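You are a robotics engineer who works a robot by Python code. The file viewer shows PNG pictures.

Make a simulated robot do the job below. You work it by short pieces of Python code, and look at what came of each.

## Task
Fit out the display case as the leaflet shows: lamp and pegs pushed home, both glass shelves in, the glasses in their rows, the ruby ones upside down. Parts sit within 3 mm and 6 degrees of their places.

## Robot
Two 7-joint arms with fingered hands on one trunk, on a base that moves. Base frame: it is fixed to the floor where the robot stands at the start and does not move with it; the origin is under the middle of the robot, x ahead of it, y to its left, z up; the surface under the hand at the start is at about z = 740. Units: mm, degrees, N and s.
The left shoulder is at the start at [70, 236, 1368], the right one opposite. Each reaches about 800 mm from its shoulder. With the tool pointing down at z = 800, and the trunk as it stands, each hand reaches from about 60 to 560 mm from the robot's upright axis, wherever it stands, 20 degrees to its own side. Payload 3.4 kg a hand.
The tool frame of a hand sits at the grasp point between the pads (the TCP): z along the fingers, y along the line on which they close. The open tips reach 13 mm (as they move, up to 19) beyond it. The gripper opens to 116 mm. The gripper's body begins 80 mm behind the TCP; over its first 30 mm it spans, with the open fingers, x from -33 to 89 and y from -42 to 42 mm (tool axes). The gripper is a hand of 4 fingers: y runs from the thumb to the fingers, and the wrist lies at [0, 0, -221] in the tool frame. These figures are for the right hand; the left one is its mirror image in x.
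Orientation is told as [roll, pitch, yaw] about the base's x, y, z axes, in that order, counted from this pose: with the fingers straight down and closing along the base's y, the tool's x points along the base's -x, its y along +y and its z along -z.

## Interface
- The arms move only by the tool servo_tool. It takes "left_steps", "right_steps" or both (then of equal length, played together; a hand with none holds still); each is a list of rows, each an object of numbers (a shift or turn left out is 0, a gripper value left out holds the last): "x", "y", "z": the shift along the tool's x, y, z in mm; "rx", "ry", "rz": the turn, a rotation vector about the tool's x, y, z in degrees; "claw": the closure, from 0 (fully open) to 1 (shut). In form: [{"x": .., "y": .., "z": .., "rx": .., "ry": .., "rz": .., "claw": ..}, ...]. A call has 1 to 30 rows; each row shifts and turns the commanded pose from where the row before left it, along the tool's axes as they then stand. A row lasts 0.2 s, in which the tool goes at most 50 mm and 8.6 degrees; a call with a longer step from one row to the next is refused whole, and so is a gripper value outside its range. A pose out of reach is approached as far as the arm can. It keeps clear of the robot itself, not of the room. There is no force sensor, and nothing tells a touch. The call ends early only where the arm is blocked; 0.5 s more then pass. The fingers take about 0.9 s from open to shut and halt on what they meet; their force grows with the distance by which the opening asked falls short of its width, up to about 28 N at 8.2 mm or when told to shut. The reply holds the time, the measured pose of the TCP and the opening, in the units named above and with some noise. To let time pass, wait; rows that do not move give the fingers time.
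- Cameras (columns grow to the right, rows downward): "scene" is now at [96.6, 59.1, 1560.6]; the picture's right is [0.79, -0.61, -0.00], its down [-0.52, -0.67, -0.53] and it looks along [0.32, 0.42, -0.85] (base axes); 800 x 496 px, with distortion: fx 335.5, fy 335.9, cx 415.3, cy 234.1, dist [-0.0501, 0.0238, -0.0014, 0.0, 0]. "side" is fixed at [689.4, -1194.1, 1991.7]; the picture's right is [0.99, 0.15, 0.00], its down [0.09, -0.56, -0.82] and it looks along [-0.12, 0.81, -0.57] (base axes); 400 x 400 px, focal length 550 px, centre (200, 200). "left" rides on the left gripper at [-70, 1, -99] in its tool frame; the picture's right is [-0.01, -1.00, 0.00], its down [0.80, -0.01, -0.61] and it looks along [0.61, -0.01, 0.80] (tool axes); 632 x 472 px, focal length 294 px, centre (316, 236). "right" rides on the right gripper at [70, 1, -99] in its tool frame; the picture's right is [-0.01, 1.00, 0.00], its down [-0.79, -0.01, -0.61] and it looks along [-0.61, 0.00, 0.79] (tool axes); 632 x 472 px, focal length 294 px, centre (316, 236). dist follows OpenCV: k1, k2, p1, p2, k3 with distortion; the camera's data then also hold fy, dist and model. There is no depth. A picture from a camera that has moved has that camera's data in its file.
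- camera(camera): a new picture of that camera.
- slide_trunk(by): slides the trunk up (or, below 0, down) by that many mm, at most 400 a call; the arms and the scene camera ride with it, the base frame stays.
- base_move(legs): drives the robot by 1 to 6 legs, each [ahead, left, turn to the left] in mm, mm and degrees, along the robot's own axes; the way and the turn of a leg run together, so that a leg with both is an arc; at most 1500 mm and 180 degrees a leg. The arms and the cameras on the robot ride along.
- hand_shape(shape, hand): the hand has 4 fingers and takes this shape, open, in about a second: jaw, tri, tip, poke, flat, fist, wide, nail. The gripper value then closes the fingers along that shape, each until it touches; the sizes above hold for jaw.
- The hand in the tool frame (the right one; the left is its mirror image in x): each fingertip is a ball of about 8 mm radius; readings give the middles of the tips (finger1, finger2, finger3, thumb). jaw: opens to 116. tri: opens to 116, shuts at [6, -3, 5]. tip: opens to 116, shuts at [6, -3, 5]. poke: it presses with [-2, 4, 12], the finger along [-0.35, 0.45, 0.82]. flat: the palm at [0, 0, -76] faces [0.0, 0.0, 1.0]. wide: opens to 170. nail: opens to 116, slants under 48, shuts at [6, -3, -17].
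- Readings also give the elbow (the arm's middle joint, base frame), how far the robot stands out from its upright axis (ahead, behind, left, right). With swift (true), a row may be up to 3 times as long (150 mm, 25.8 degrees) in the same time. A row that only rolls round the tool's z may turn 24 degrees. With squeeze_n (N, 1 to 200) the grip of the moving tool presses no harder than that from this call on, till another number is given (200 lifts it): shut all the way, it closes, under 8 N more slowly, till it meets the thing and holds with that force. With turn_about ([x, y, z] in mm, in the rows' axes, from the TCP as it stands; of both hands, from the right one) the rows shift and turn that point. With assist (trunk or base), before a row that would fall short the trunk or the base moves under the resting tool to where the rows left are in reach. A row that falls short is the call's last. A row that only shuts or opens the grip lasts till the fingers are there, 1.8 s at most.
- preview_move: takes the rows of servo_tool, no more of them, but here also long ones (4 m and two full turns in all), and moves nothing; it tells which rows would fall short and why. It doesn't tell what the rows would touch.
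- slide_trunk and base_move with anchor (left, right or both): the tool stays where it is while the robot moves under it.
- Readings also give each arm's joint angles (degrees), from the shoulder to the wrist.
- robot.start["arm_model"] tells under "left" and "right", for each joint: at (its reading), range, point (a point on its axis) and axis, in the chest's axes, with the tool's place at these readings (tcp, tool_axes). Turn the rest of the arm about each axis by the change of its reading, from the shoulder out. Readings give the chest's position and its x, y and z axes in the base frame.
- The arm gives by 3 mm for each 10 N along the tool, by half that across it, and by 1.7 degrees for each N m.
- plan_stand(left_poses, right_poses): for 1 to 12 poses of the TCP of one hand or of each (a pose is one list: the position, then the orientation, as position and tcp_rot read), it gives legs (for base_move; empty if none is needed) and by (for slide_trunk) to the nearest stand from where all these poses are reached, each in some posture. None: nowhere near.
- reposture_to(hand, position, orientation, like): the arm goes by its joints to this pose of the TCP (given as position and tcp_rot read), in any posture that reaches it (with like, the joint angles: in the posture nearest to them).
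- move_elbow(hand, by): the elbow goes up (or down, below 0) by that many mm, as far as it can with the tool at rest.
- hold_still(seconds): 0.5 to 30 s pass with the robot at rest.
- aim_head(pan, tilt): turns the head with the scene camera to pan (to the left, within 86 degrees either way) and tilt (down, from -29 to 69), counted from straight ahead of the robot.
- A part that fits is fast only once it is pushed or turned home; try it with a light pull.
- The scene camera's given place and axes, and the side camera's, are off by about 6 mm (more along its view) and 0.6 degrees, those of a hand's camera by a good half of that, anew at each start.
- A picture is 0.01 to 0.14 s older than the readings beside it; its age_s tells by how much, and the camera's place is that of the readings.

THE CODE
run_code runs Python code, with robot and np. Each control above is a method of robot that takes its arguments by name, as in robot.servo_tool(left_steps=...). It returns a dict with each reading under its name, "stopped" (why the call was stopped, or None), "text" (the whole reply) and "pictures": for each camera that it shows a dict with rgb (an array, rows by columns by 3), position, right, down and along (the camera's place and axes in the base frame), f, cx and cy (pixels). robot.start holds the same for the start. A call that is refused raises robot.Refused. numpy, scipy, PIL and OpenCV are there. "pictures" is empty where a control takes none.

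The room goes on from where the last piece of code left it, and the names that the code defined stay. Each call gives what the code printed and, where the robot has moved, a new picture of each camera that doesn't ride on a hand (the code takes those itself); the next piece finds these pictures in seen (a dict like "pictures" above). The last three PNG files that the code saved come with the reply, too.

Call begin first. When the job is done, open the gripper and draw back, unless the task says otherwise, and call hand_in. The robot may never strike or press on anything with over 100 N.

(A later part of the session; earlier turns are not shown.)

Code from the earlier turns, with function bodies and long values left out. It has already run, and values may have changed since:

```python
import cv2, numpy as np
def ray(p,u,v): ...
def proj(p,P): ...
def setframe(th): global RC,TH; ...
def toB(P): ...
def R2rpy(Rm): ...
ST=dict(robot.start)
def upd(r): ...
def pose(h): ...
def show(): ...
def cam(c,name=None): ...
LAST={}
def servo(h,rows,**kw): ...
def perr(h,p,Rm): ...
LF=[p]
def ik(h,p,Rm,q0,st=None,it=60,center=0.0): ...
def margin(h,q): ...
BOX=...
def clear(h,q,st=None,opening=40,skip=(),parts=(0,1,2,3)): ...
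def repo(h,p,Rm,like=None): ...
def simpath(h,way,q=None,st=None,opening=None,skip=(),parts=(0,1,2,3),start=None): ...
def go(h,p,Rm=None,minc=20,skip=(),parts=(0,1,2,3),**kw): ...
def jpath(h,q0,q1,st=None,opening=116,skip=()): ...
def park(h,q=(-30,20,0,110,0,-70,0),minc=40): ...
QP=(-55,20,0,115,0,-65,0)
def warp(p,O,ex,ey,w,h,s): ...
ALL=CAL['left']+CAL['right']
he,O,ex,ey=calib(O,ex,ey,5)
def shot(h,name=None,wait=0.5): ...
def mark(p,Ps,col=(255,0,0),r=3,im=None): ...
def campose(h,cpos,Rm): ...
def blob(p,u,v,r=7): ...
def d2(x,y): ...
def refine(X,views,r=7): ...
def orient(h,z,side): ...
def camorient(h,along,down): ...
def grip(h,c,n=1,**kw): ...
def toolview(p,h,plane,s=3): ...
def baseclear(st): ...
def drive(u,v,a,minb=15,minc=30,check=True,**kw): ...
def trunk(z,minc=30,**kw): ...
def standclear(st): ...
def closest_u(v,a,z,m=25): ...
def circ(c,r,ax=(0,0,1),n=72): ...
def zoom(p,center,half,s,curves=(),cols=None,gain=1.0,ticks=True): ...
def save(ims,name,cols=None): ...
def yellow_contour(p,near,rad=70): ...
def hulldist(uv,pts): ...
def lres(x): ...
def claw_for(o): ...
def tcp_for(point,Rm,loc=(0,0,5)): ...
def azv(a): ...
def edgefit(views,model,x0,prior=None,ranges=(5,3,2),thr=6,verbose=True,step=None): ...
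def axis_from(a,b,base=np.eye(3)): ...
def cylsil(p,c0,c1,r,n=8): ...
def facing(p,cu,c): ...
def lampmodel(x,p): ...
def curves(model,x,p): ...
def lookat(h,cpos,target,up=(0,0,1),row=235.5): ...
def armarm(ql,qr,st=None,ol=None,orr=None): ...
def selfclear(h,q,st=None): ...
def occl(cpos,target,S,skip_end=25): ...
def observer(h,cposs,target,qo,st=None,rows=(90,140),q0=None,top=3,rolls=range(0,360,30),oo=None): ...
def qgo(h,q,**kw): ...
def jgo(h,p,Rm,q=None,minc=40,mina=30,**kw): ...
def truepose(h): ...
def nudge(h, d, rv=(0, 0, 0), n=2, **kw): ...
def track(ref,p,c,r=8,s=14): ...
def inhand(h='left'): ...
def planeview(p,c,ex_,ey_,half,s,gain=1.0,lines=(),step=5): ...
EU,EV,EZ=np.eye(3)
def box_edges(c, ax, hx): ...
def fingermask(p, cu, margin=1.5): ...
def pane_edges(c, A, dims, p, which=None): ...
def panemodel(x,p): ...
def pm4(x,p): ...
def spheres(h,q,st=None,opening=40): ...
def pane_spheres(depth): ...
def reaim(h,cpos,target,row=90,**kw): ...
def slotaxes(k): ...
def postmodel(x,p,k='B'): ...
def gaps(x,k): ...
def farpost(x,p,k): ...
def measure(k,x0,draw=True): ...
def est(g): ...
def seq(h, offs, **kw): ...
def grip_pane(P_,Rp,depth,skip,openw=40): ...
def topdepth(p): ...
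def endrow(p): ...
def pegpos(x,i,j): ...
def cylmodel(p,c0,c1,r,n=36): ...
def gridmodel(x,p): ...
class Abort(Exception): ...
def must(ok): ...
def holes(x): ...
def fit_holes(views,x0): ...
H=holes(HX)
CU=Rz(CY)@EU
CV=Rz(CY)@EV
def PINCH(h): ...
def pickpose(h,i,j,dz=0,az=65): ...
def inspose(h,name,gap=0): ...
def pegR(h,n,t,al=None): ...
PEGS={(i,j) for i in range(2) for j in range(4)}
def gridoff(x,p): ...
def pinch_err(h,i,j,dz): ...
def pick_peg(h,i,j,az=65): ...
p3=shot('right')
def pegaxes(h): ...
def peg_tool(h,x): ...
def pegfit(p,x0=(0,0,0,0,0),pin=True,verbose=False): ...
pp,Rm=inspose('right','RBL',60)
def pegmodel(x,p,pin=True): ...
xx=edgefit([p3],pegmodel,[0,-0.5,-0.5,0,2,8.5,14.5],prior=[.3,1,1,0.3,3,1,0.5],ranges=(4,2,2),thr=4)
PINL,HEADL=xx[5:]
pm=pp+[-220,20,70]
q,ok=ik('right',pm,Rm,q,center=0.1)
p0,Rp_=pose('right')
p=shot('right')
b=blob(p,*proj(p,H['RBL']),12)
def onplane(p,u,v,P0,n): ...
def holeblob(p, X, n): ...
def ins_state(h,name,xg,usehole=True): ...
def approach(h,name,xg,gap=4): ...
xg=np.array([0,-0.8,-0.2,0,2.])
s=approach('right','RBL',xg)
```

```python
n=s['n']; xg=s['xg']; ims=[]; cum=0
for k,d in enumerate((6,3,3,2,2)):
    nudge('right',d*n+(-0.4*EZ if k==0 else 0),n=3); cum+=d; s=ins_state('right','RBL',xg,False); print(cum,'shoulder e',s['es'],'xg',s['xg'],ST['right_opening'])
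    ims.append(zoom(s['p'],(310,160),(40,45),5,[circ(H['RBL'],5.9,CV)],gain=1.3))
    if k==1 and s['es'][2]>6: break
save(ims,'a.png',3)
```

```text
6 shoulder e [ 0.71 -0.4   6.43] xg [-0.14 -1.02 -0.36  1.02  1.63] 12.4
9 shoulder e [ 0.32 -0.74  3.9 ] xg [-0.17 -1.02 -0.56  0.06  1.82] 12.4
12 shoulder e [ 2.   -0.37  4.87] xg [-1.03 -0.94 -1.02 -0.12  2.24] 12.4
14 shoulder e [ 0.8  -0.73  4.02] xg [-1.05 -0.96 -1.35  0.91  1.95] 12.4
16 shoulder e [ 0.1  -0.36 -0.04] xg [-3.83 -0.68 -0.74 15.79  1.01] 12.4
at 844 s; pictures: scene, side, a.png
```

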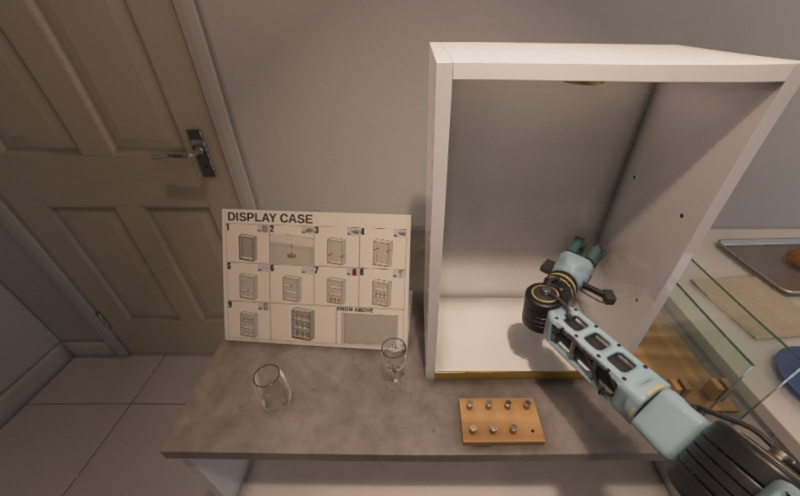

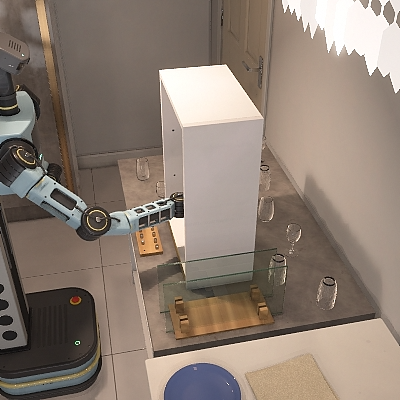

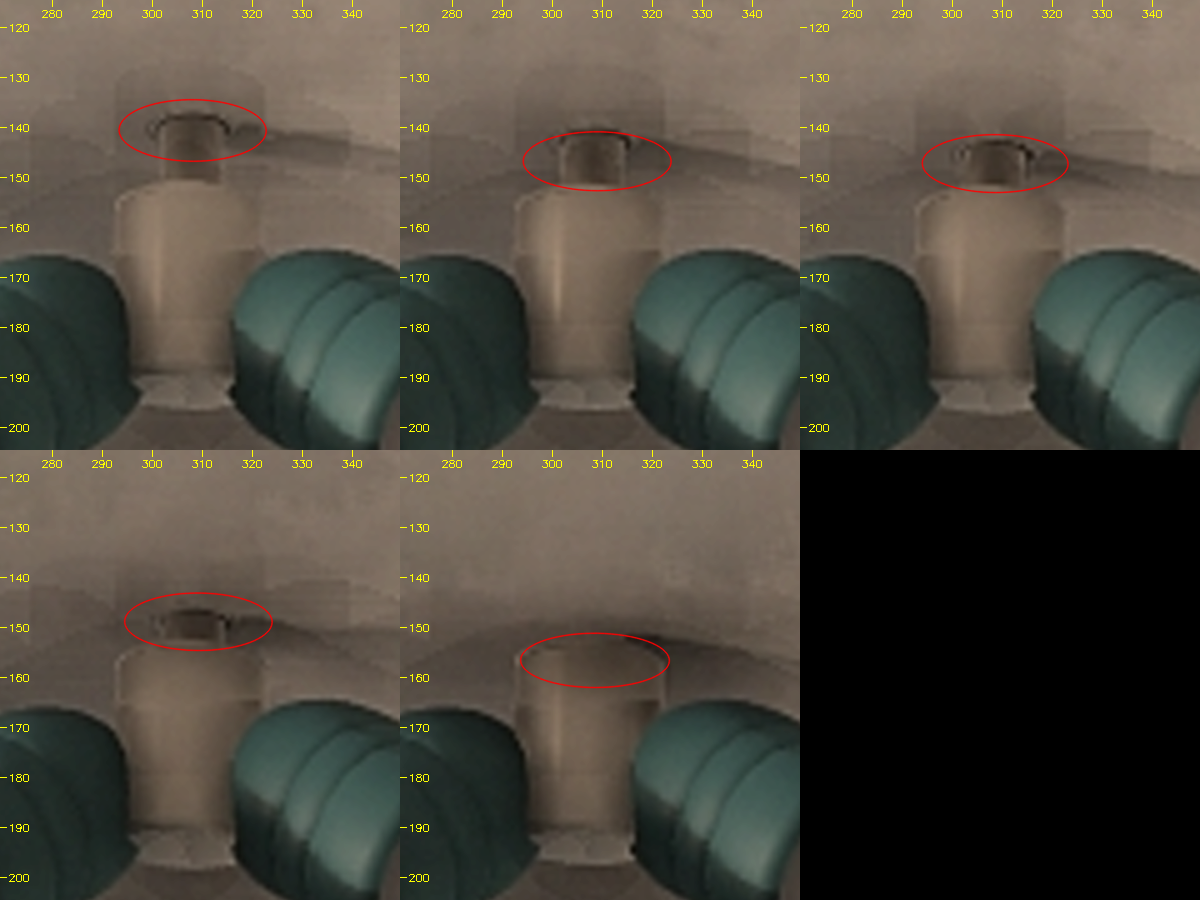

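```python
ims=[]
def look(h,name,lab=''):
    s=ins_state(h,name,xg,False); print(lab,'shoulder e',s['es'],'xg',s['xg'][:3],ST[h+'_opening'],'tcp n',(s['p']['tcp']-inspose(h,name)[0])@s['n'])
    ims.append(zoom(s['p'],(310,160),(40,45),5,[circ(H[name],5.9,CV)],gain=1.3)); return s
nudge('right',2*n,n=2); look('right','RBL','press')
nudge('right',-5*n,n=3); grip('right',1,n=2,squeeze_n=3); look('right','RBL','eased')
nudge('right',-3*n,n=3); look('right','RBL','pull')
grip('right',claw_for(24),squeeze_n=200); nudge('right',-15*n-3*CU,n=3); p=shot('right'); ims.append(zoom(p,H['RBL'],(40,45),5,curves(lambda x,p:cylmodel(p,H['RBL']-14.7*n,H['RBL'],5.9),0,p),gain=1.3)); ims.append(zoom(p,H['RBL'],(40,45),5,gain=1.3))
save(ims,'a.png',3)
```

```text
press shoulder e [ 0.66  0.5  -1.  ] xg [-1.08 -0.98 -1.02] 12.4 tcp n 2.0274500099051482
eased shoulder e [ 0.71  0.54 -0.99] xg [-1.07 -0.69 -0.79] 12.8 tcp n 1.8036711817921316
pull shoulder e [-0.99 -0.32  2.36] xg [-1.21 -0.74 -0.49] 12.7 tcp n -1.8784382988584971
at 853 s; pictures: scene, side, a.png
```

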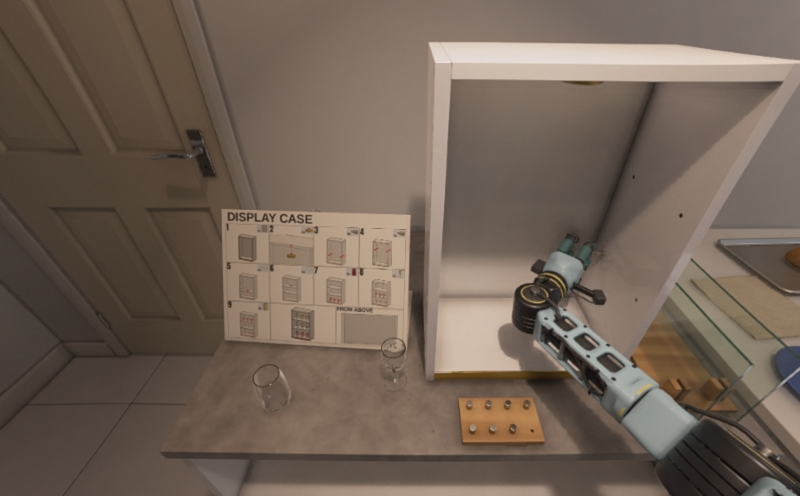

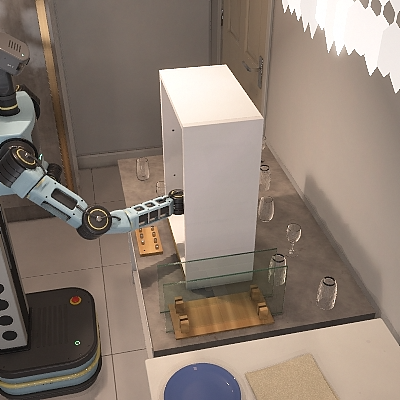

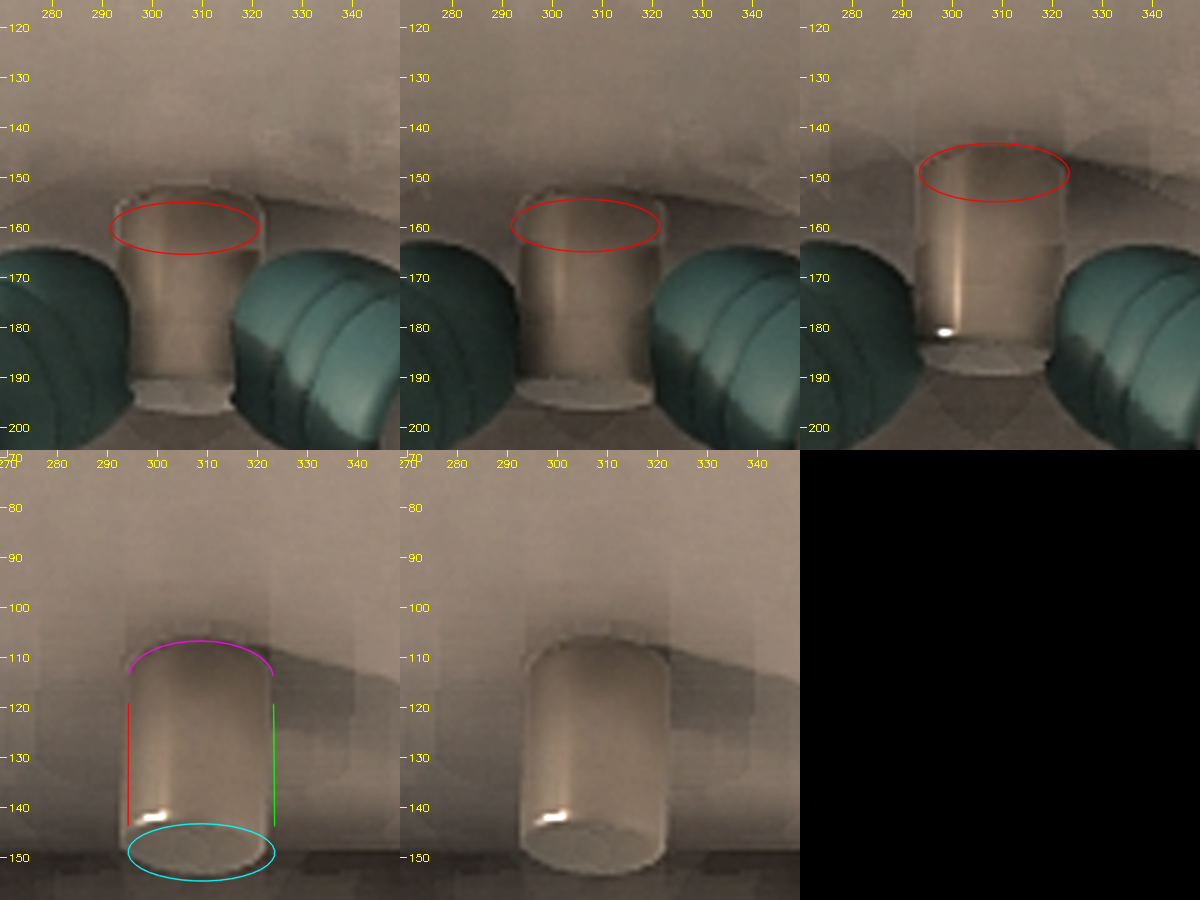

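```python
QPICK={'right':[40,80,-62,119,107,-36,-138],'left':[38,83,-73,98,-44,38,1]}
QINS={'right':[20,35,-45,125,-50,-98,-104],'left':[20,35,-45,125,-50,-98,-104]}
def prepose(h,z=1010):
    pp,Rm=inspose(h,'RBL' if h=='right' else 'LBL',60); return np.array([pp[0]-220,pp[1]+(20 if h=='right' else -20),z]),Rm
def fetch(h,i,j,az=65):
    grip(h,claw_for(23),squeeze_n=200)
    pp,Rm=pickpose(h,i,j,130,az); ph=pp+[0,(20 if h=='right' else -20),0]
    if np.linalg.norm(pose(h)[0]-ph)>5:
        q,ok=ik(h,ph,Rm,QPICK[h]); must(ok); must(jgo(h,ph,Rm,q,minc=35))
    pp,Rm=pickpose(h,i,j,18,az); must(go(h,pp,Rm,mm=20,minc=10,skip=('block',),quiet=True))
    p,x=pick_peg(h,i,j,az)
    servo(h,[{'claw':claw_for(15)}]); o=grip(h,1,squeeze_n=20)
    nudge(h,(0,0,10),n=4); nudge(h,(0,0,14),n=3); p3=shot(h); PEGS.discard((i,j))
    xg=edgefit([p3],pegmodel,[0,-0.5 if h=='right' else 0,-0.3,0,0],prior=[.3,1,1,1,3],ranges=(4,2,2),thr=4); print('opening',o,ST[h+'_opening'])
    ims.append(zoom(p3,(310,160),(40,45),5,curves(pegmodel,xg,p3),gain=1.2)); must(11<ST[h+'_opening']<14.5 and abs(xg[3])<5 and abs(xg[4])<6)
    must(go(h,ph,Rm,mm=25,minc=5,skip=('block',),quiet=True)); return xg
def pegfit(p,x0=(0,0,0,0,0),pin=True,verbose=False):
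    return edgefit([p],lambda x,p:pegmodel(x,p,pin),x0,prior=[.15,1,1,1.5,3],ranges=(4,2,2),thr=4,verbose=verbose)
def carry(h,name):
    pm,Rm=prepose(h); q,ok=ik(h,pm,Rm,QINS[h]); must(ok); must(jgo(h,pm,Rm,q,minc=35))
    pp,Rm=inspose(h,name,55); must(go(h,pp-20*CU,Rm,minc=10,quiet=True))
def seat(h,name,xg_):
    global xg
    xg=xg_; s=approach(h,name,xg); n=s['n']; xg=s['xg']; e=s['e']; must(abs(e[0])<1.3 and abs(e[1])<1.2)
    ims.append(zoom(s['p'],(310,160),(40,45),5,gain=1.3))
    tn=lambda s:(s['p']['tcp']-inspose(h,name)[0])@n
    nudge(h,(e[2]+4)*n+0.7*(e[0]*CU+e[1]*EZ),n=4); s=ins_state(h,name,xg,False); print(' in',s['es'],s['xg']); over=-5.1
    must(s['es'][2]<7.3 and abs(s['xg'][2]-xg[2])<1.5)
    for d in(4,3,2,2,2,2):
        nudge(h,d*n,n=2); over+=d; s=ins_state(h,name,xg,False); print(' over',round(over,1),s['es'],'tcp n',round(tn(s),2),s['xg'][:3])
        if tn(s)>0.2 and over>3.5: break
    nudge(h,1.5*n,n=2); over+=1.5; look(h,name,'press')
    nudge(h,-(over-1.5)*n,n=3); grip(h,1,n=2,squeeze_n=3); nudge(h,-3.5*n,n=3); s=look(h,name,'pull')
    grip(h,claw_for(24),squeeze_n=200); nudge(h,-15*n-3*CU,n=3); p=shot(h)
    m=lambda x,p:[(c if isinstance(c,tuple) else (c,np.ones(len(c),bool))) for c in cylmodel(p,H[name]-14.7*n+x[0]*n+x[1]*EZ,H[name]+x[0]*n+x[1]*EZ,5.9)]
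    xx=edgefit([p],m,[0,0],prior=[2,2],ranges=(4,2),thr=4); ims.append(zoom(p,H[name]-5*n,(40,45),5,gain=1.3))
    BOX['peg'+name]=(tuple(np.minimum(H[name],H[name]-14.7*n)-[6,0,6]),tuple(np.maximum(H[name],H[name]-14.7*n)+[6,0,6]))
def leave(h,name):
    pp,Rm=inspose(h,name,55); must(go(h,pp-20*CU,Rm,minc=2,quiet=True)); must(go(h,*prepose(h),minc=10,quiet=True))
BOX['pegRBL']=((606.6,-86,932.3),(618.6,-71.3,944.3))
ims=[]; leave('right','RBL'); xg=fetch('right',1,0); carry('right','RFL'); seat('right','RFL',xg); save(ims,'a.png',3)
```

```text
right at [ 398.08   20.43 1009.  ] err [3.74 0.81 1.  ] [-0.07  0.07  0.03] open 23.0
right repo err [0.32 0.17 1.22] [-0.02 -0.03 -0.03] q [33.4, 56.7, -53.2, 121.4, 25.8, -74.6, -116.7]
right repo err [0.64 0.25 1.06] [-0.09  0.04 -0.2 ] q [43.1, 72.8, -54.1, 114.6, 101.8, -46.2, -128.6]
hover [  0.45   0.97 -18.32] [-0.22  0.17  0.27]
 err t,y,z [ 0.22  1.67 -5.06] [0.28 0.37 0.  ]
 err t,y,z [ 0.07 -0.36 -1.39] [-0.15  1.08  0.4 ]
 err t,y,z [-0.96 -0.21  0.12] [-0.4  -0.18  0.47]
 err t,y,z [-0.37 -0.36  0.61] [-0.59 -0.68  0.6 ]
edgefit [-0.84  0.1  -0.81 -0.47 -0.63] n 83 med 0.22 inl 0.95
opening 12.8 11.5
right repo err [-0.51 -0.61 -0.8 ] [-0.02 -0.09 -0.16] q [31.6, 56.1, -50.5, 121.5, 25.0, -73.5, -116.6]
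REFUSED it found no way there; nothing moved
Traceback (most recent call last):
  File "code109", line 42, in <module>
    ims=[]; leave('right','RBL'); xg=fetch('right',1,0); carry('right','RFL'); seat('right','RFL',xg); save(ims,'a.png',3)
                                                         ~~~~~^^^^^^^^^^^^^^^
  File "code109", line 21, in carry
    pm,Rm=prepose(h); q,ok=ik(h,pm,Rm,QINS[h]); must(ok); must(jgo(h,pm,Rm,q,minc=35))
                                                          ~~~~^^^^^^^^^^^^^^^^^^^^^^^^
  File "code97", line 4, in must
    if not ok: raise Abort('step not done')
               ^^^^^^^^^^^^^^^^^^^^^^^^^^^^
Abort: step not done
at 878 s; pictures: scene, side
```

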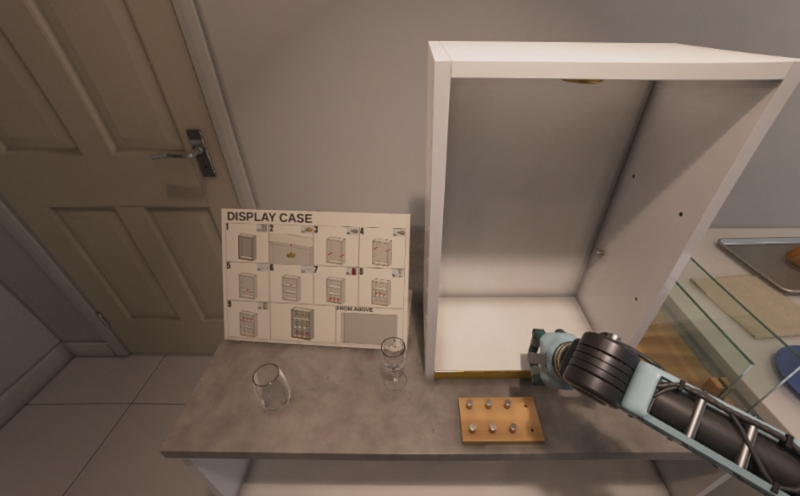

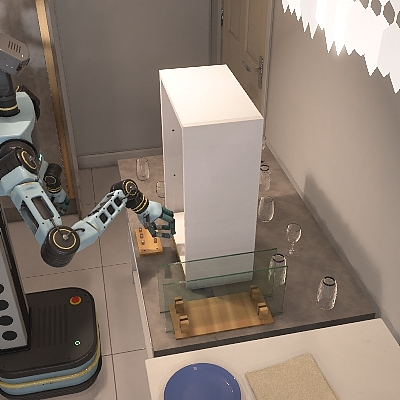

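```python
import inspect
show()
print(xg)
```

```text
left C [ 15.21 655.4  582.4 ] x [0.28 0.94 0.2 ] y [ 0.96 -0.26 -0.11] z [-0.05  0.22 -0.97] open 12.0 jaw q [-54.7, 20.3, -0.1, 115.0, -0.1, -65.0, 0.1] elbow [-220.07  639.16  977.9 ]
right C [423.39  81.1  848.  ] x [-0.1  -1.   -0.02] y [-0.77  0.09 -0.63] z [ 0.63 -0.05 -0.78] open 11.5 jaw q [31.6, 56.1, -50.5, 121.5, 25.0, -73.5, -116.6] elbow [  81.94 -140.58 1014.2 ]
base [-96.69 313.31  -0.1 ] chest z 1149.5 out [539.0, 263.0, 392.0, 525.0] t 878.0
[-0.84  0.1  -0.81 -0.47 -0.63]
at 878 s; pictures: none, as the robot has not moved
```

```python
print(prepose('right'))
save([cam('scene')['rgb'],shot('right')['rgb']],'a.png',2)
```

```text
(array([ 401.82,   21.25, 1010.  ]), array([[-0.68,  0.  ,  0.74],
       [-0.74,  0.  , -0.68],
       [-0.  , -1.  ,  0.  ]]))
at 878 s; pictures: scene, side, a.png
```

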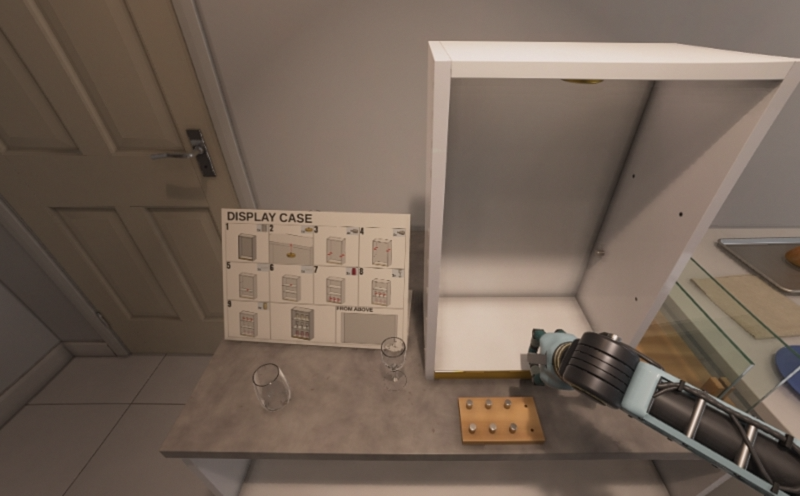

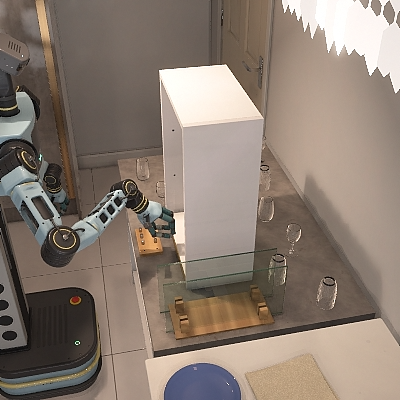

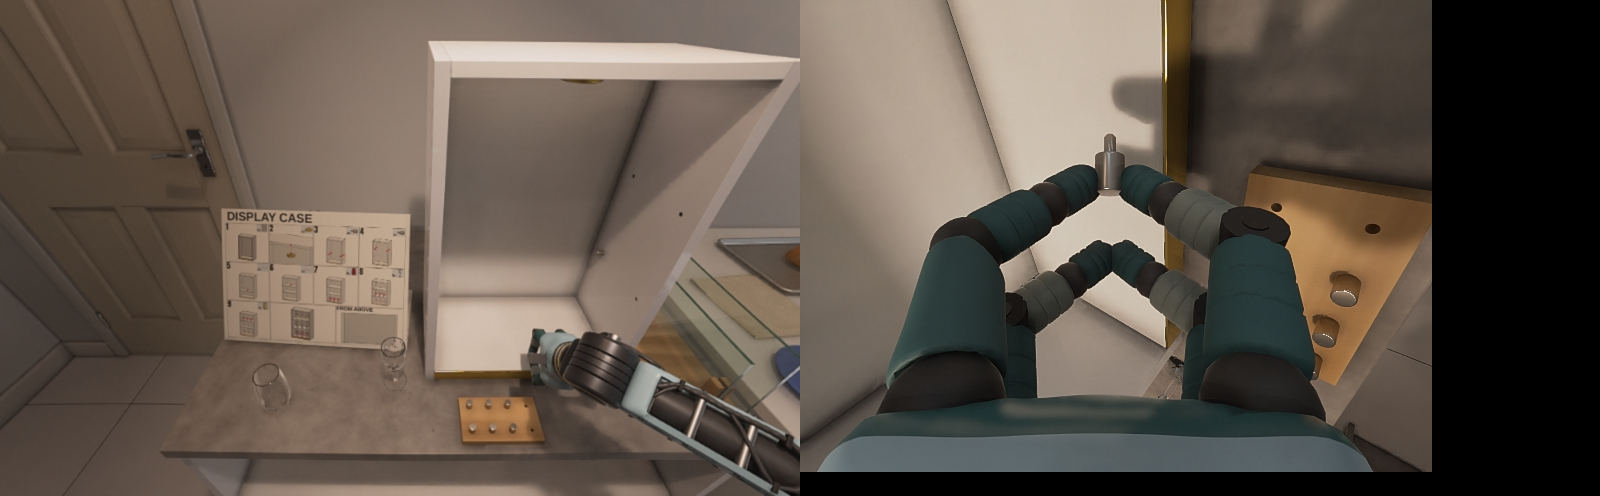

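```python
def repo2(h,p,Rm,q):
    if repo(h,p,Rm,q): return True
    if LAST.get('refused'): return go(h,p,Rm,minc=25)
    return False
def repo(h,p,Rm,like=None):
    kw=dict(hand=h,position=[float(x) for x in toB(p)],orientation=[float(x) for x in R2rpy(RC@Rm)])
    if like is not None: kw['like']=[float(x) for x in like]
    try: r=upd(robot.reposture_to(**kw))
    except robot.Refused as e:
        print('REFUSED',str(e)[:80])
        ok,c,q,mm=simpath(h,[(p,Rm)])
        if ok and c[0]>25 and (like is None or np.abs(q-np.array(like)).max()<40): return go(h,p,Rm,minc=25,quiet=True)
        return False
    e,a=perr(h,p,Rm); print(h,'repo err',e,a,'q',ST[h+'_joint angles']); return not r.get('stopped')
h='right'
must(go(h,*prepose(h),minc=25))
pp,Rm=inspose(h,'RFL',55); must(go(h,pp-20*CU,Rm,minc=10)); show()
p=shot(h); save([p['rgb']],'a.png')
```

```text
right at [ 399.46   19.27 1008.5 ] err [2.36 1.98 1.5 ] [0.07 0.07 0.23] open 11.5
right at [467.54  -2.88 939.2 ] err [-0.43 -1.76 -0.91] [-0.   -0.    0.03] open 11.5
left C [ 15.24 655.49 582.3 ] x [0.28 0.94 0.2 ] y [ 0.96 -0.26 -0.11] z [-0.05  0.22 -0.97] open 12.0 jaw q [-54.5, 20.2, -0.2, 114.5, -0.1, -64.8, 0.1] elbow [-219.28  638.97  978.7 ]
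right C [467.54  -2.88 939.2 ] x [-0.68 -0.73 -0.  ] y [-0.  0. -1.] z [ 0.73 -0.68 -0.  ] open 11.5 jaw q [28.5, 39.2, -55.5, 105.2, -45.0, -94.4, -89.8] elbow [100.85 -82.93 961.9 ]
base [-96.69 313.31  -0.1 ] chest z 1152.7 out [588.0, 263.0, 392.0, 466.0] t 884.1
at 885 s; pictures: scene, side, a.png
```

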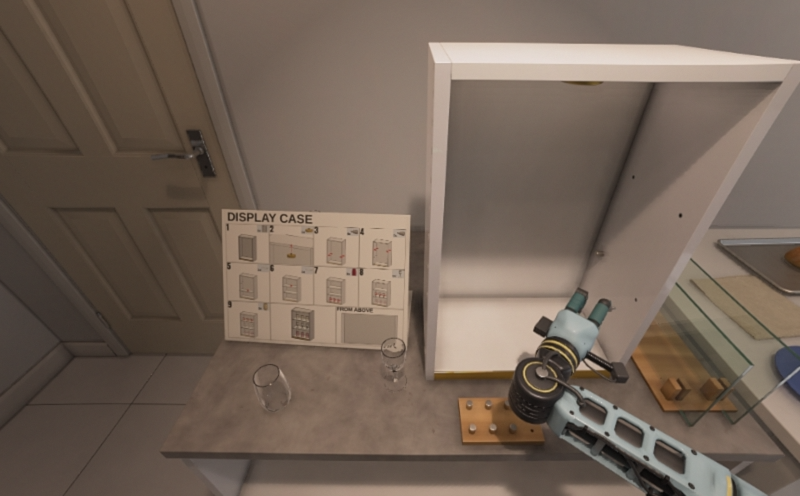

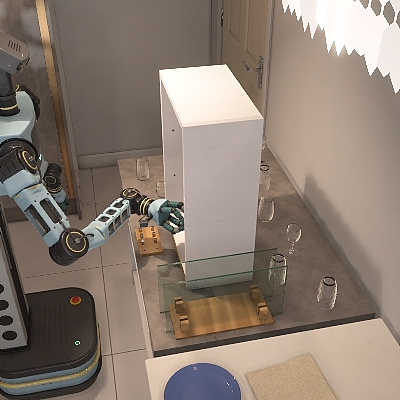

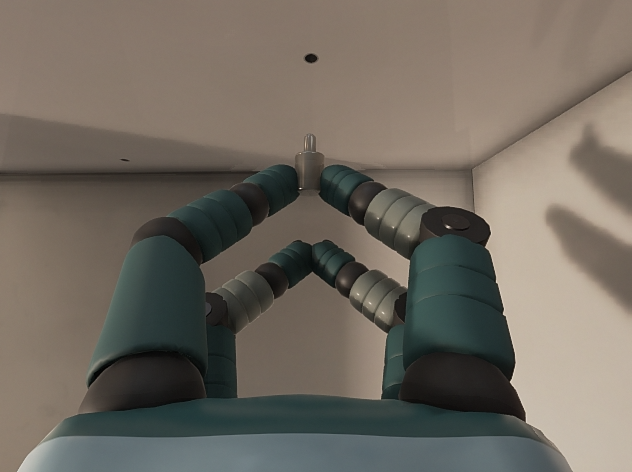

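```python
ims=[]
try: seat('right','RFL',xg)
except Abort as e: print('ABORT')
save(ims,'a.png',4)
```

```text
e(t,z,n) [ 5.23 -0.37 10.57] tilt [-4.23  0.26] xg [-0.83  0.29 -0.87 -4.27 -0.22] corr [-0.07 -0.15 -0.3 ]
 e(t,z,n) [0.42 0.17 4.8 ] tilt [-5.56 -1.29] xg [-0.85  0.1  -0.86 -5.64  1.37] corr [-0.36 -0.7   0.73]
 in [0.94 1.29 6.08] [-0.85 -0.31 -0.92 -0.33  1.18]
 over -1.1 [ 0.4  -0.47  3.99] tcp n -2.73 [-0.85 -0.24 -1.23]
 over 1.9 [ 0.34 -0.43  0.79] tcp n 0.46 [-0.85 -0.16 -1.2 ]
 over 3.9 [ 0.93 -0.82 -0.44] tcp n 2.12 [-0.85 -0.87 -1.6 ]
press shoulder e [ 0.94 -0.54 -0.42] xg [-0.85  0.16 -1.82] 12.0 tcp n 2.2727866512303225
pull shoulder e [-1.    0.93 -0.75] xg [-0.86 -0.22 -0.34] 9.5 tcp n 1.1397925656876822
edgefit [0.07 0.67] n 64 med 0.46 inl 0.66
at 905 s; pictures: scene, side, a.png
```

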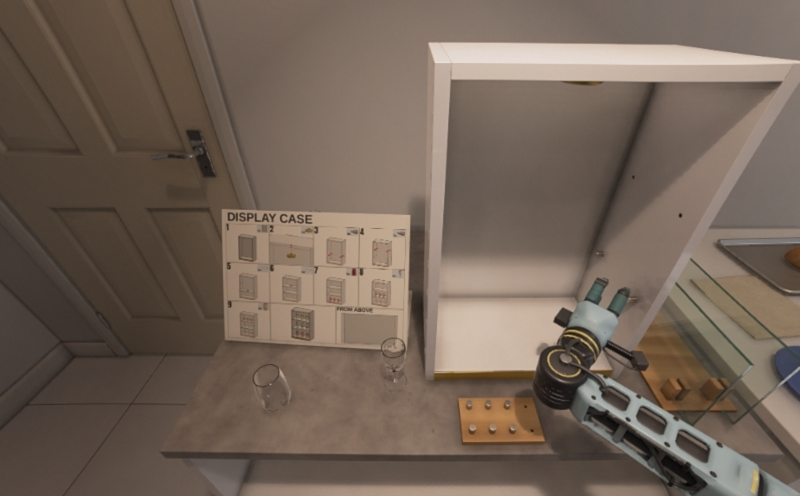

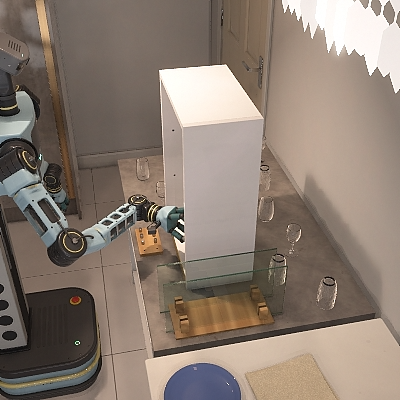

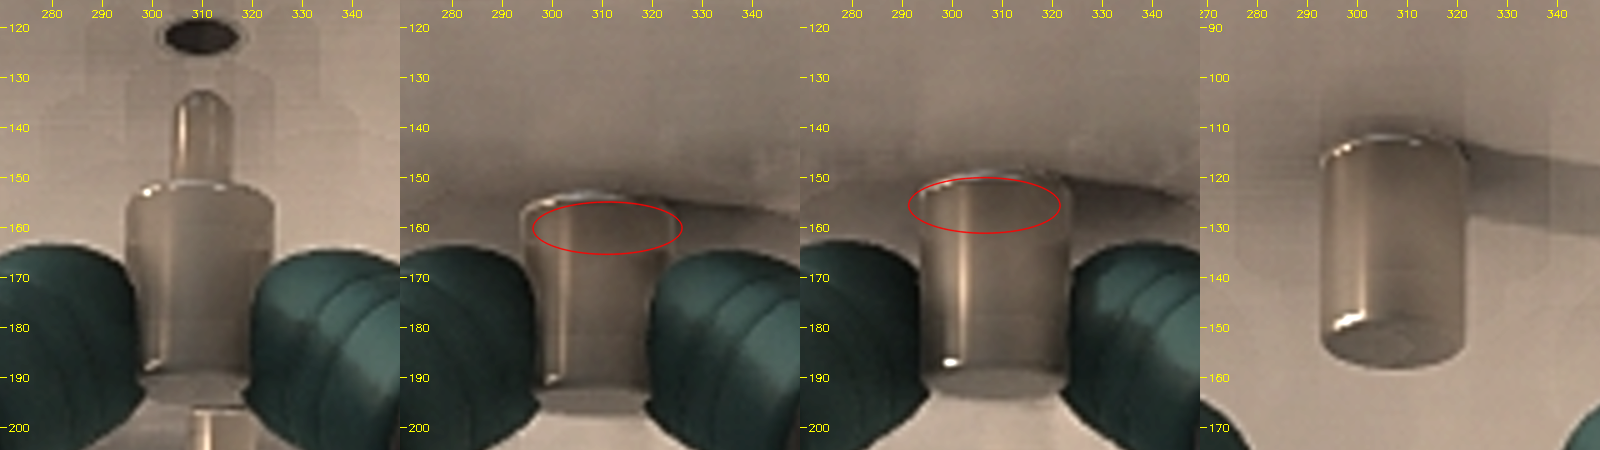

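```python
h='right'
leave(h,'RFL')
print(QP, QPICK, QINS)
pm,Rm=prepose(h)
must(go(h,pm+[-100,-60,0],Rm,minc=25))
print(park(h,QP))
show()
```

```text
(-55, 20, 0, 115, 0, -65, 0) {'right': [40, 80, -62, 119, 107, -36, -138], 'left': [38, 83, -73, 98, -44, 38, 1]} {'right': [20, 35, -45, 125, -50, -98, -104], 'left': [20, 35, -45, 125, -50, -98, -104]}
NOT MOVED: right hand would fall short: row 1 (row 1: joint 4 at its end (1 is at the shoulder); short by 22.0 mm and 0.0 degrees; the last pose is in reach with the trunk moved by 50.0 mm; with assist the robot looks for a place from which the rows are in reach)
Traceback (most recent call last):
  File "code114", line 5, in <module>
    must(go(h,pm+[-100,-60,0],Rm,minc=25))
    ~~~~^^^^^^^^^^^^^^^^^^^^^^^^^^^^^^^^^^
  File "code97", line 4, in must
    if not ok: raise Abort('step not done')
               ^^^^^^^^^^^^^^^^^^^^^^^^^^^^
Abort: step not done
at 908 s; pictures: scene, side
```

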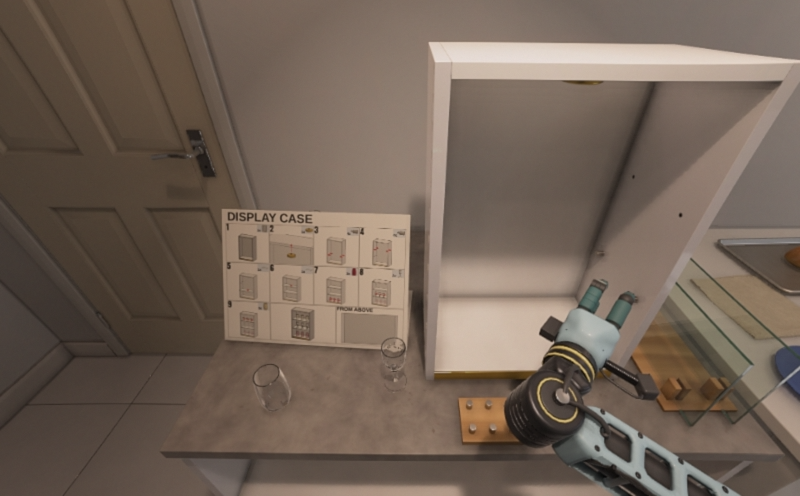

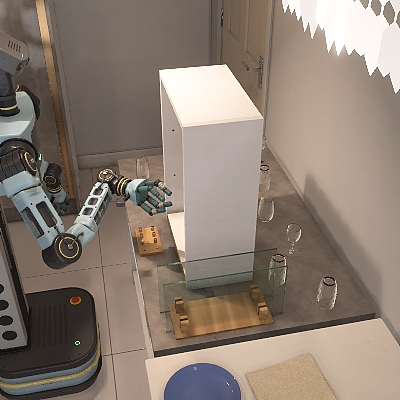

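```python
print([ (p.get('h'),np.round(p['position'])) for p in LF])
print([ (p.get('h'),np.round(p['position'])) for p in ALL])
save([warp(LF[-1],O,ex,ey,420,297,3.5)],'a.png')
save([warp(LF[0],O,ex,ey,420,297,3.5)],'b.png')
```

```text
[(None, array([ 267.,  540., 1092.])), (None, array([ 397.,  559., 1045.]))]
[('left', array([ 451.,  559., 1282.])), ('left', array([ 405.,  557., 1215.])), ('left', array([ 418.,  644., 1200.])), ('left', array([ 369.,  568., 1177.])), ('left', array([ 383.,  455., 1170.])), ('left', array([ 396.,  502., 1216.])), ('left', array([ 455.,  700., 1163.])), ('left', array([ 499.,  577., 1160.])), ('right', array([ 294.,  563., 1153.])), ('right', array([ 314.,  457., 1107.])), ('right', array([ 307.,  420., 1111.])), ('right', array([ 303.,  594., 1131.])), ('right', array([ 319.,  638., 1139.])), ('right', array([ 301.,  510., 1157.])), ('right', array([ 388.,  563., 1107.])), ('right', array([ 330.,  687., 1148.]))]
at 908 s; pictures: a.png, b.png
```

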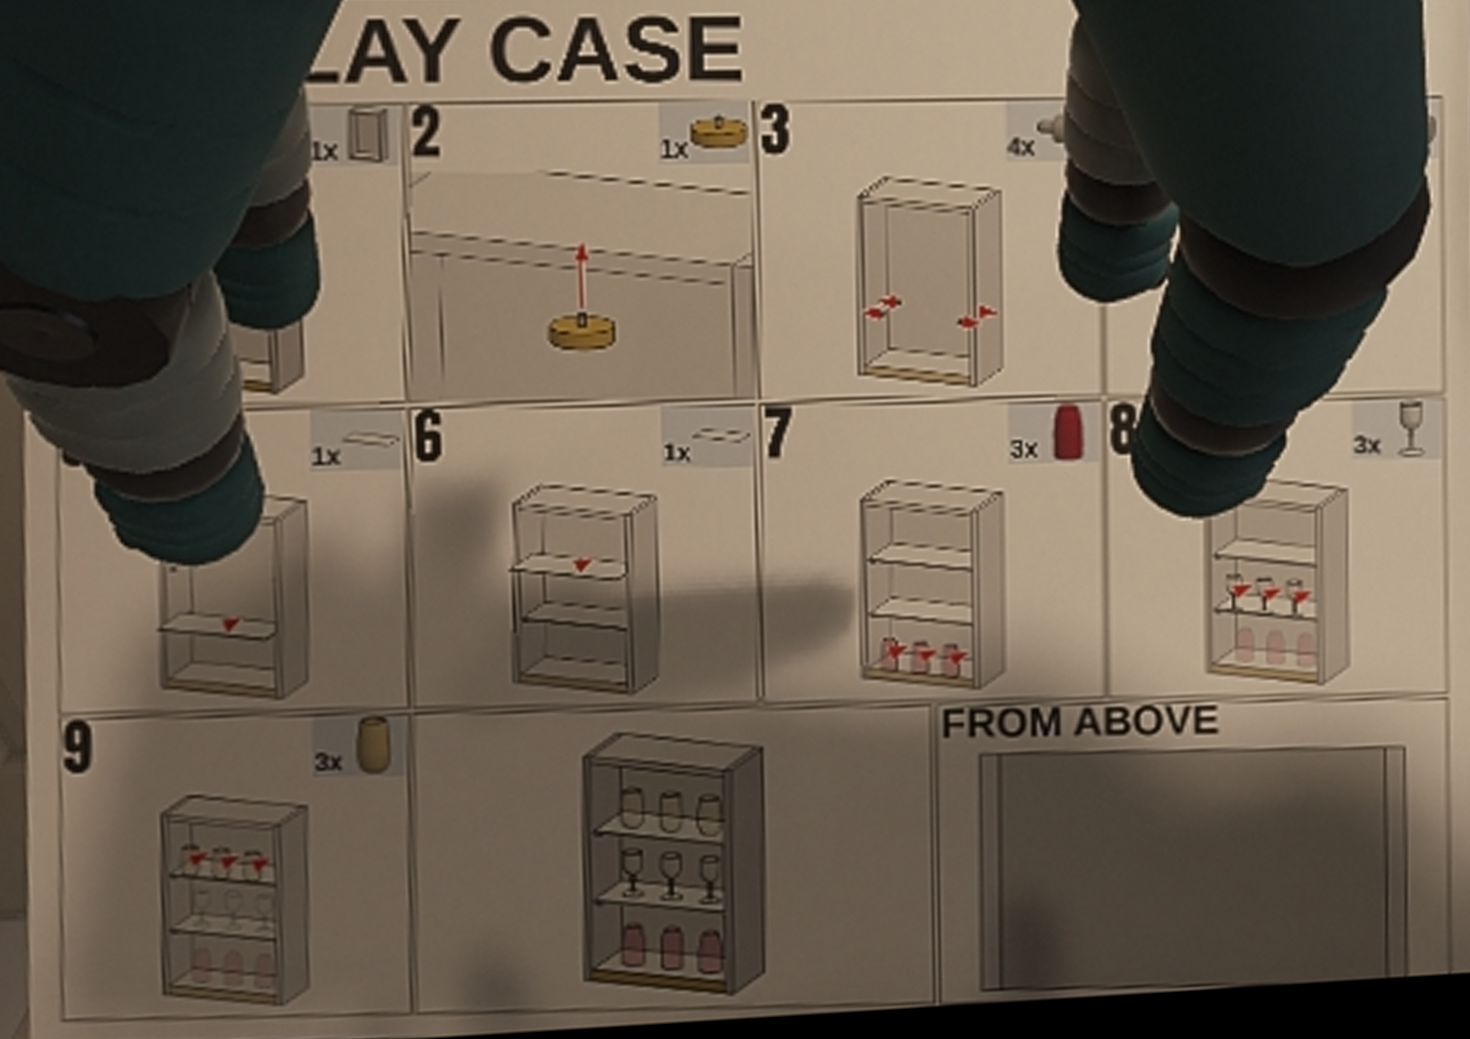

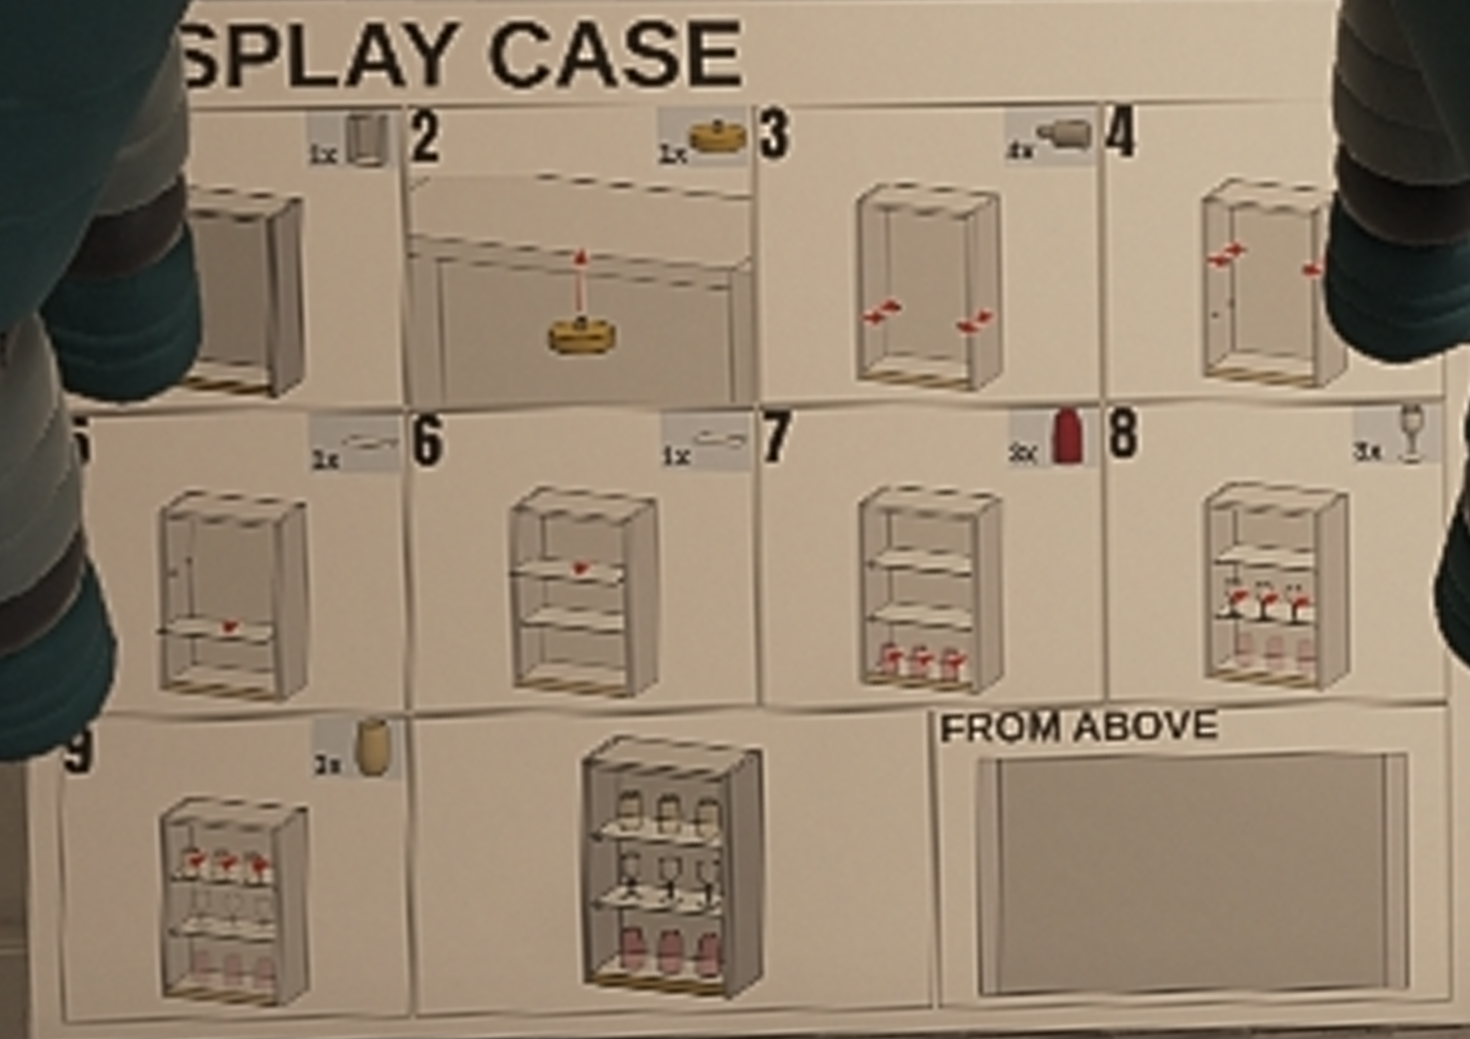

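```python
must(drive(-340,313,0,minc=25))
must(park('right',QP))
must(drive(-340,-110,0))
show()
st=np.array([-90,-110,0,1150.])
h='left'
for nm in ['LBL','LFL','LBU','LFU']:
    pp,Rm=inspose(h,nm); q,ok=ik(h,pp,Rm,QINS[h],st); print(nm,ok,np.round(q),margin(h,q),clear(h,q,st,12,parts=(0,1)),clear(h,q,st,12))
for ij in [(0,3),(1,3),(0,2),(1,2)]:
    pp,Rm=pickpose(h,*ij); q,ok=ik(h,pp,Rm,QPICK[h],st); print(ij,ok,np.round(q),margin(h,q),clear(h,q,st,23,skip=('block',)))
```

```text
base [-335.55  306.47    0.7 ]
right repo err [ 0.13  1.01 -0.65] [-0.02 -0.08 -0.03] q [-16.8, 30.1, -24.1, 121.0, -24.7, -84.1, -52.9]
right repo err [-0.73  0.17  0.48] [-0.05 -0.09  0.09] q [-55.0, 20.0, 0.4, 114.9, 0.4, -64.9, -0.5]
base [-338.41 -120.93    0.1 ]
left C [-229.93  223.96  583.5 ] x [0.28 0.94 0.2 ] y [ 0.96 -0.27 -0.11] z [-0.05  0.22 -0.97] open 12.0 jaw q [-54.5, 20.2, -0.2, 114.6, -0.1, -64.8, 0.1] elbow [-462.14  209.02  976.8 ]
right C [-230.22 -464.97  584.4 ] x [-0.28  0.94 -0.19] y [ 0.96  0.26 -0.11] z [-0.05 -0.22 -0.97] open 25.0 jaw q [-54.8, 20.0, 0.3, 114.8, 0.4, -64.9, -0.6] elbow [-461.99 -447.64  981.1 ]
base [-338.41 -120.93    0.1 ] chest z 1150.2 out [263.0, 263.0, 391.0, 391.0] t 917.6
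Traceback (most recent call last):
  File "code117", line 8, in <module>
    pp,Rm=inspose(h,nm); q,ok=ik(h,pp,Rm,QINS[h],st); print(nm,ok,np.round(q),margin(h,q),clear(h,q,st,12,parts=(0,1)),clear(h,q,st,12))
                              ~~^^^^^^^^^^^^^^^^^^^^
  File "code11", line 28, in ik
    c,A=chestC(st or stand_now()); pt=A.T@(np.array(p,float)-c); Rt=A.T@Rm
               ^^^^^^^^^^^^^^^^^
ValueError: The truth value of an array with more than one element is ambiguous. Use a.any() or a.all()
at 918 s; pictures: scene, side
```

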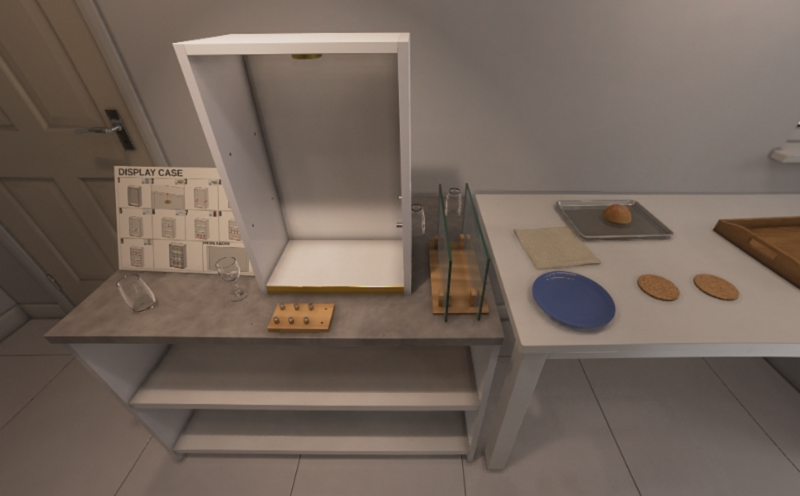

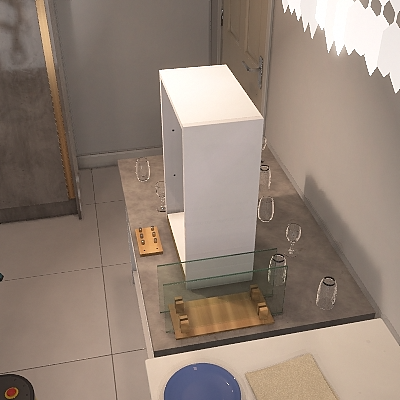

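```python
st=(-90,-110,0,1150.)
h='left'
for nm in ['LBL','LFL','LBU','LFU']:
    pp,Rm=inspose(h,nm); q,ok=ik(h,pp,Rm,QINS[h],st); print(nm,ok,np.round(q),round(margin(h,q)),clear(h,q,st,12,parts=(0,1)),clear(h,q,st,12))
for ij in [(0,3),(1,3),(0,2),(1,2)]:
  for dz in (0,130):
    pp,Rm=pickpose(h,*ij,dz); q,ok=ik(h,pp,Rm,QPICK[h],st); print(ij,ok,np.round(q),round(margin(h,q)),clear(h,q,st,23,skip=('block',)))
pm,Rm=prepose(h); q1,ok=ik(h,pm,Rm,QINS[h],st); print(pm,ok,np.round(q1))
pp,Rm=pickpose(h,0,3,130); q0,ok=ik(h,pp+[0,-20,0],Rm,QPICK[h],st)
```

```text
LBL True [ 44.  21. -45.  62. -49. -68. -87.] 44 (107.0, 'case_l', 1) (0.5, 'case_l', 3)
LFL True [ 21.  38. -42. 103. -48. -84. -92.] 31 (118.3, 'block', 1) (1.3, 'case_l', 3)
LBU True [  54.   25.  -37.   79.  -36.  -75. -114.] 40 (99.6, 'case_l', 1) (0.5, 'case_l', 3)
LFU True [  35.   39.  -32.  118.  -33.  -92. -119.] 23 (155.7, 'case_l', 1) (1.3, 'case_l', 3)
(0, 3) True [ 37.  83. -73.  96. -40.  39.  -3.] 48 (14.9, 'counter', 3)
(0, 3) True [ 47.  96. -66. 110. -44.  48.  14.] 34 (62.8, 'case_l', 3)
(1, 3) True [ 41.  75. -71.  87. -45.  44.   1.] 57 (14.9, 'counter', 3)
(1, 3) True [ 51.  86. -65. 101. -50.  53.  19.] 43 (22.4, 'case_l', 3)
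(0, 2) True [ 38.  81. -74. 102. -46.  34.   4.] 42 (14.9, 'counter', 3)
(0, 2) True [ 48.  94. -67. 115. -50.  44.  22.] 29 (78.5, 'case_l', 3)
(1, 2) True [ 42.  73. -72.  92. -50.  39.   8.] 52 (14.9, 'counter', 3)
(1, 2) True [ 52.  85. -66. 106. -55.  49.  26.] 38 (46.7, 'case_l', 3)
[ 400.74  169.24 1010.  ] True [  20.   35.  -48.  126.  -54. -103. -109.]
at 918 s; pictures: none, as the robot has not moved
```

```python
h='left'
grip(h,claw_for(23),squeeze_n=200)
print(np.round(q0))
must(qgo(h,q0,minc=35))
must(drive(-90,-110,0,minc=30))
show()
pp,Rm=pickpose(h,0,3,130); ph=pp+[0,-20,0]
must(go(h,ph,Rm,minc=25))
pp,Rm=pickpose(h,0,3,18); must(go(h,pp,Rm,mm=20,minc=10,skip=('block',)))
e,p,x=pinch_err(h,0,3,0); print(e,x)
save([zoom(p,(316,200),(150,110),4,curves(gridoff,x,p),gain=1.3)],'a.png')
```

```text
[ 48.  95. -66. 113. -47.  46.  19.]
left repo err [-0.1  -0.37  0.59] [-0.05 -0.21 -0.03] q [-20.1, 44.4, -22.0, 114.1, -15.0, -28.5, 4.8]
left repo err [-0.9  -0.79  0.69] [ 0.13 -0.06 -0.04] q [15.0, 70.1, -45.6, 113.7, -30.5, 8.2, 11.5]
left repo err [-0.08  0.84  0.56] [-0.06 -0.11 -0.13] q [33.5, 96.2, -52.0, 114.0, -45.5, 44.6, 18.5]
base [ -95.6  -110.47    0.4 ]
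left C [338.12 186.34 911.6 ] x [ 0.29 -0.62  0.73] y [-0.9  -0.43  0.  ] z [ 0.31 -0.66 -0.68] open 22.6 jaw q [33.3, 95.9, -52.5, 113.7, -45.6, 44.3, 17.9] elbow [ -12.67  401.86 1168.9 ]
right C [  19.1  -452.59  585.5 ] x [-0.29  0.94 -0.2 ] y [ 0.96  0.27 -0.12] z [-0.06 -0.22 -0.97] open 25.0 jaw q [-54.8, 20.0, 0.3, 114.9, 0.4, -65.0, -0.5] elbow [-214.5  -437.25  980.4 ]
base [ -95.6  -110.47    0.4 ] chest z 1151.7 out [479.0, 263.0, 572.0, 390.0] t 926.6
left at [336.71 183.77 910.4 ] err [ 2.14 -0.1   0.26] [ 0.06 -0.12 -0.35] open 22.6
left at [340.48 203.74 798.9 ] err [-1.63 -0.07 -0.24] [0.12 0.21 0.15] open 22.6
[ -1.99  -2.   -18.44] [-0.31  0.86 -1.44]
at 930 s; pictures: scene, side, a.png
```

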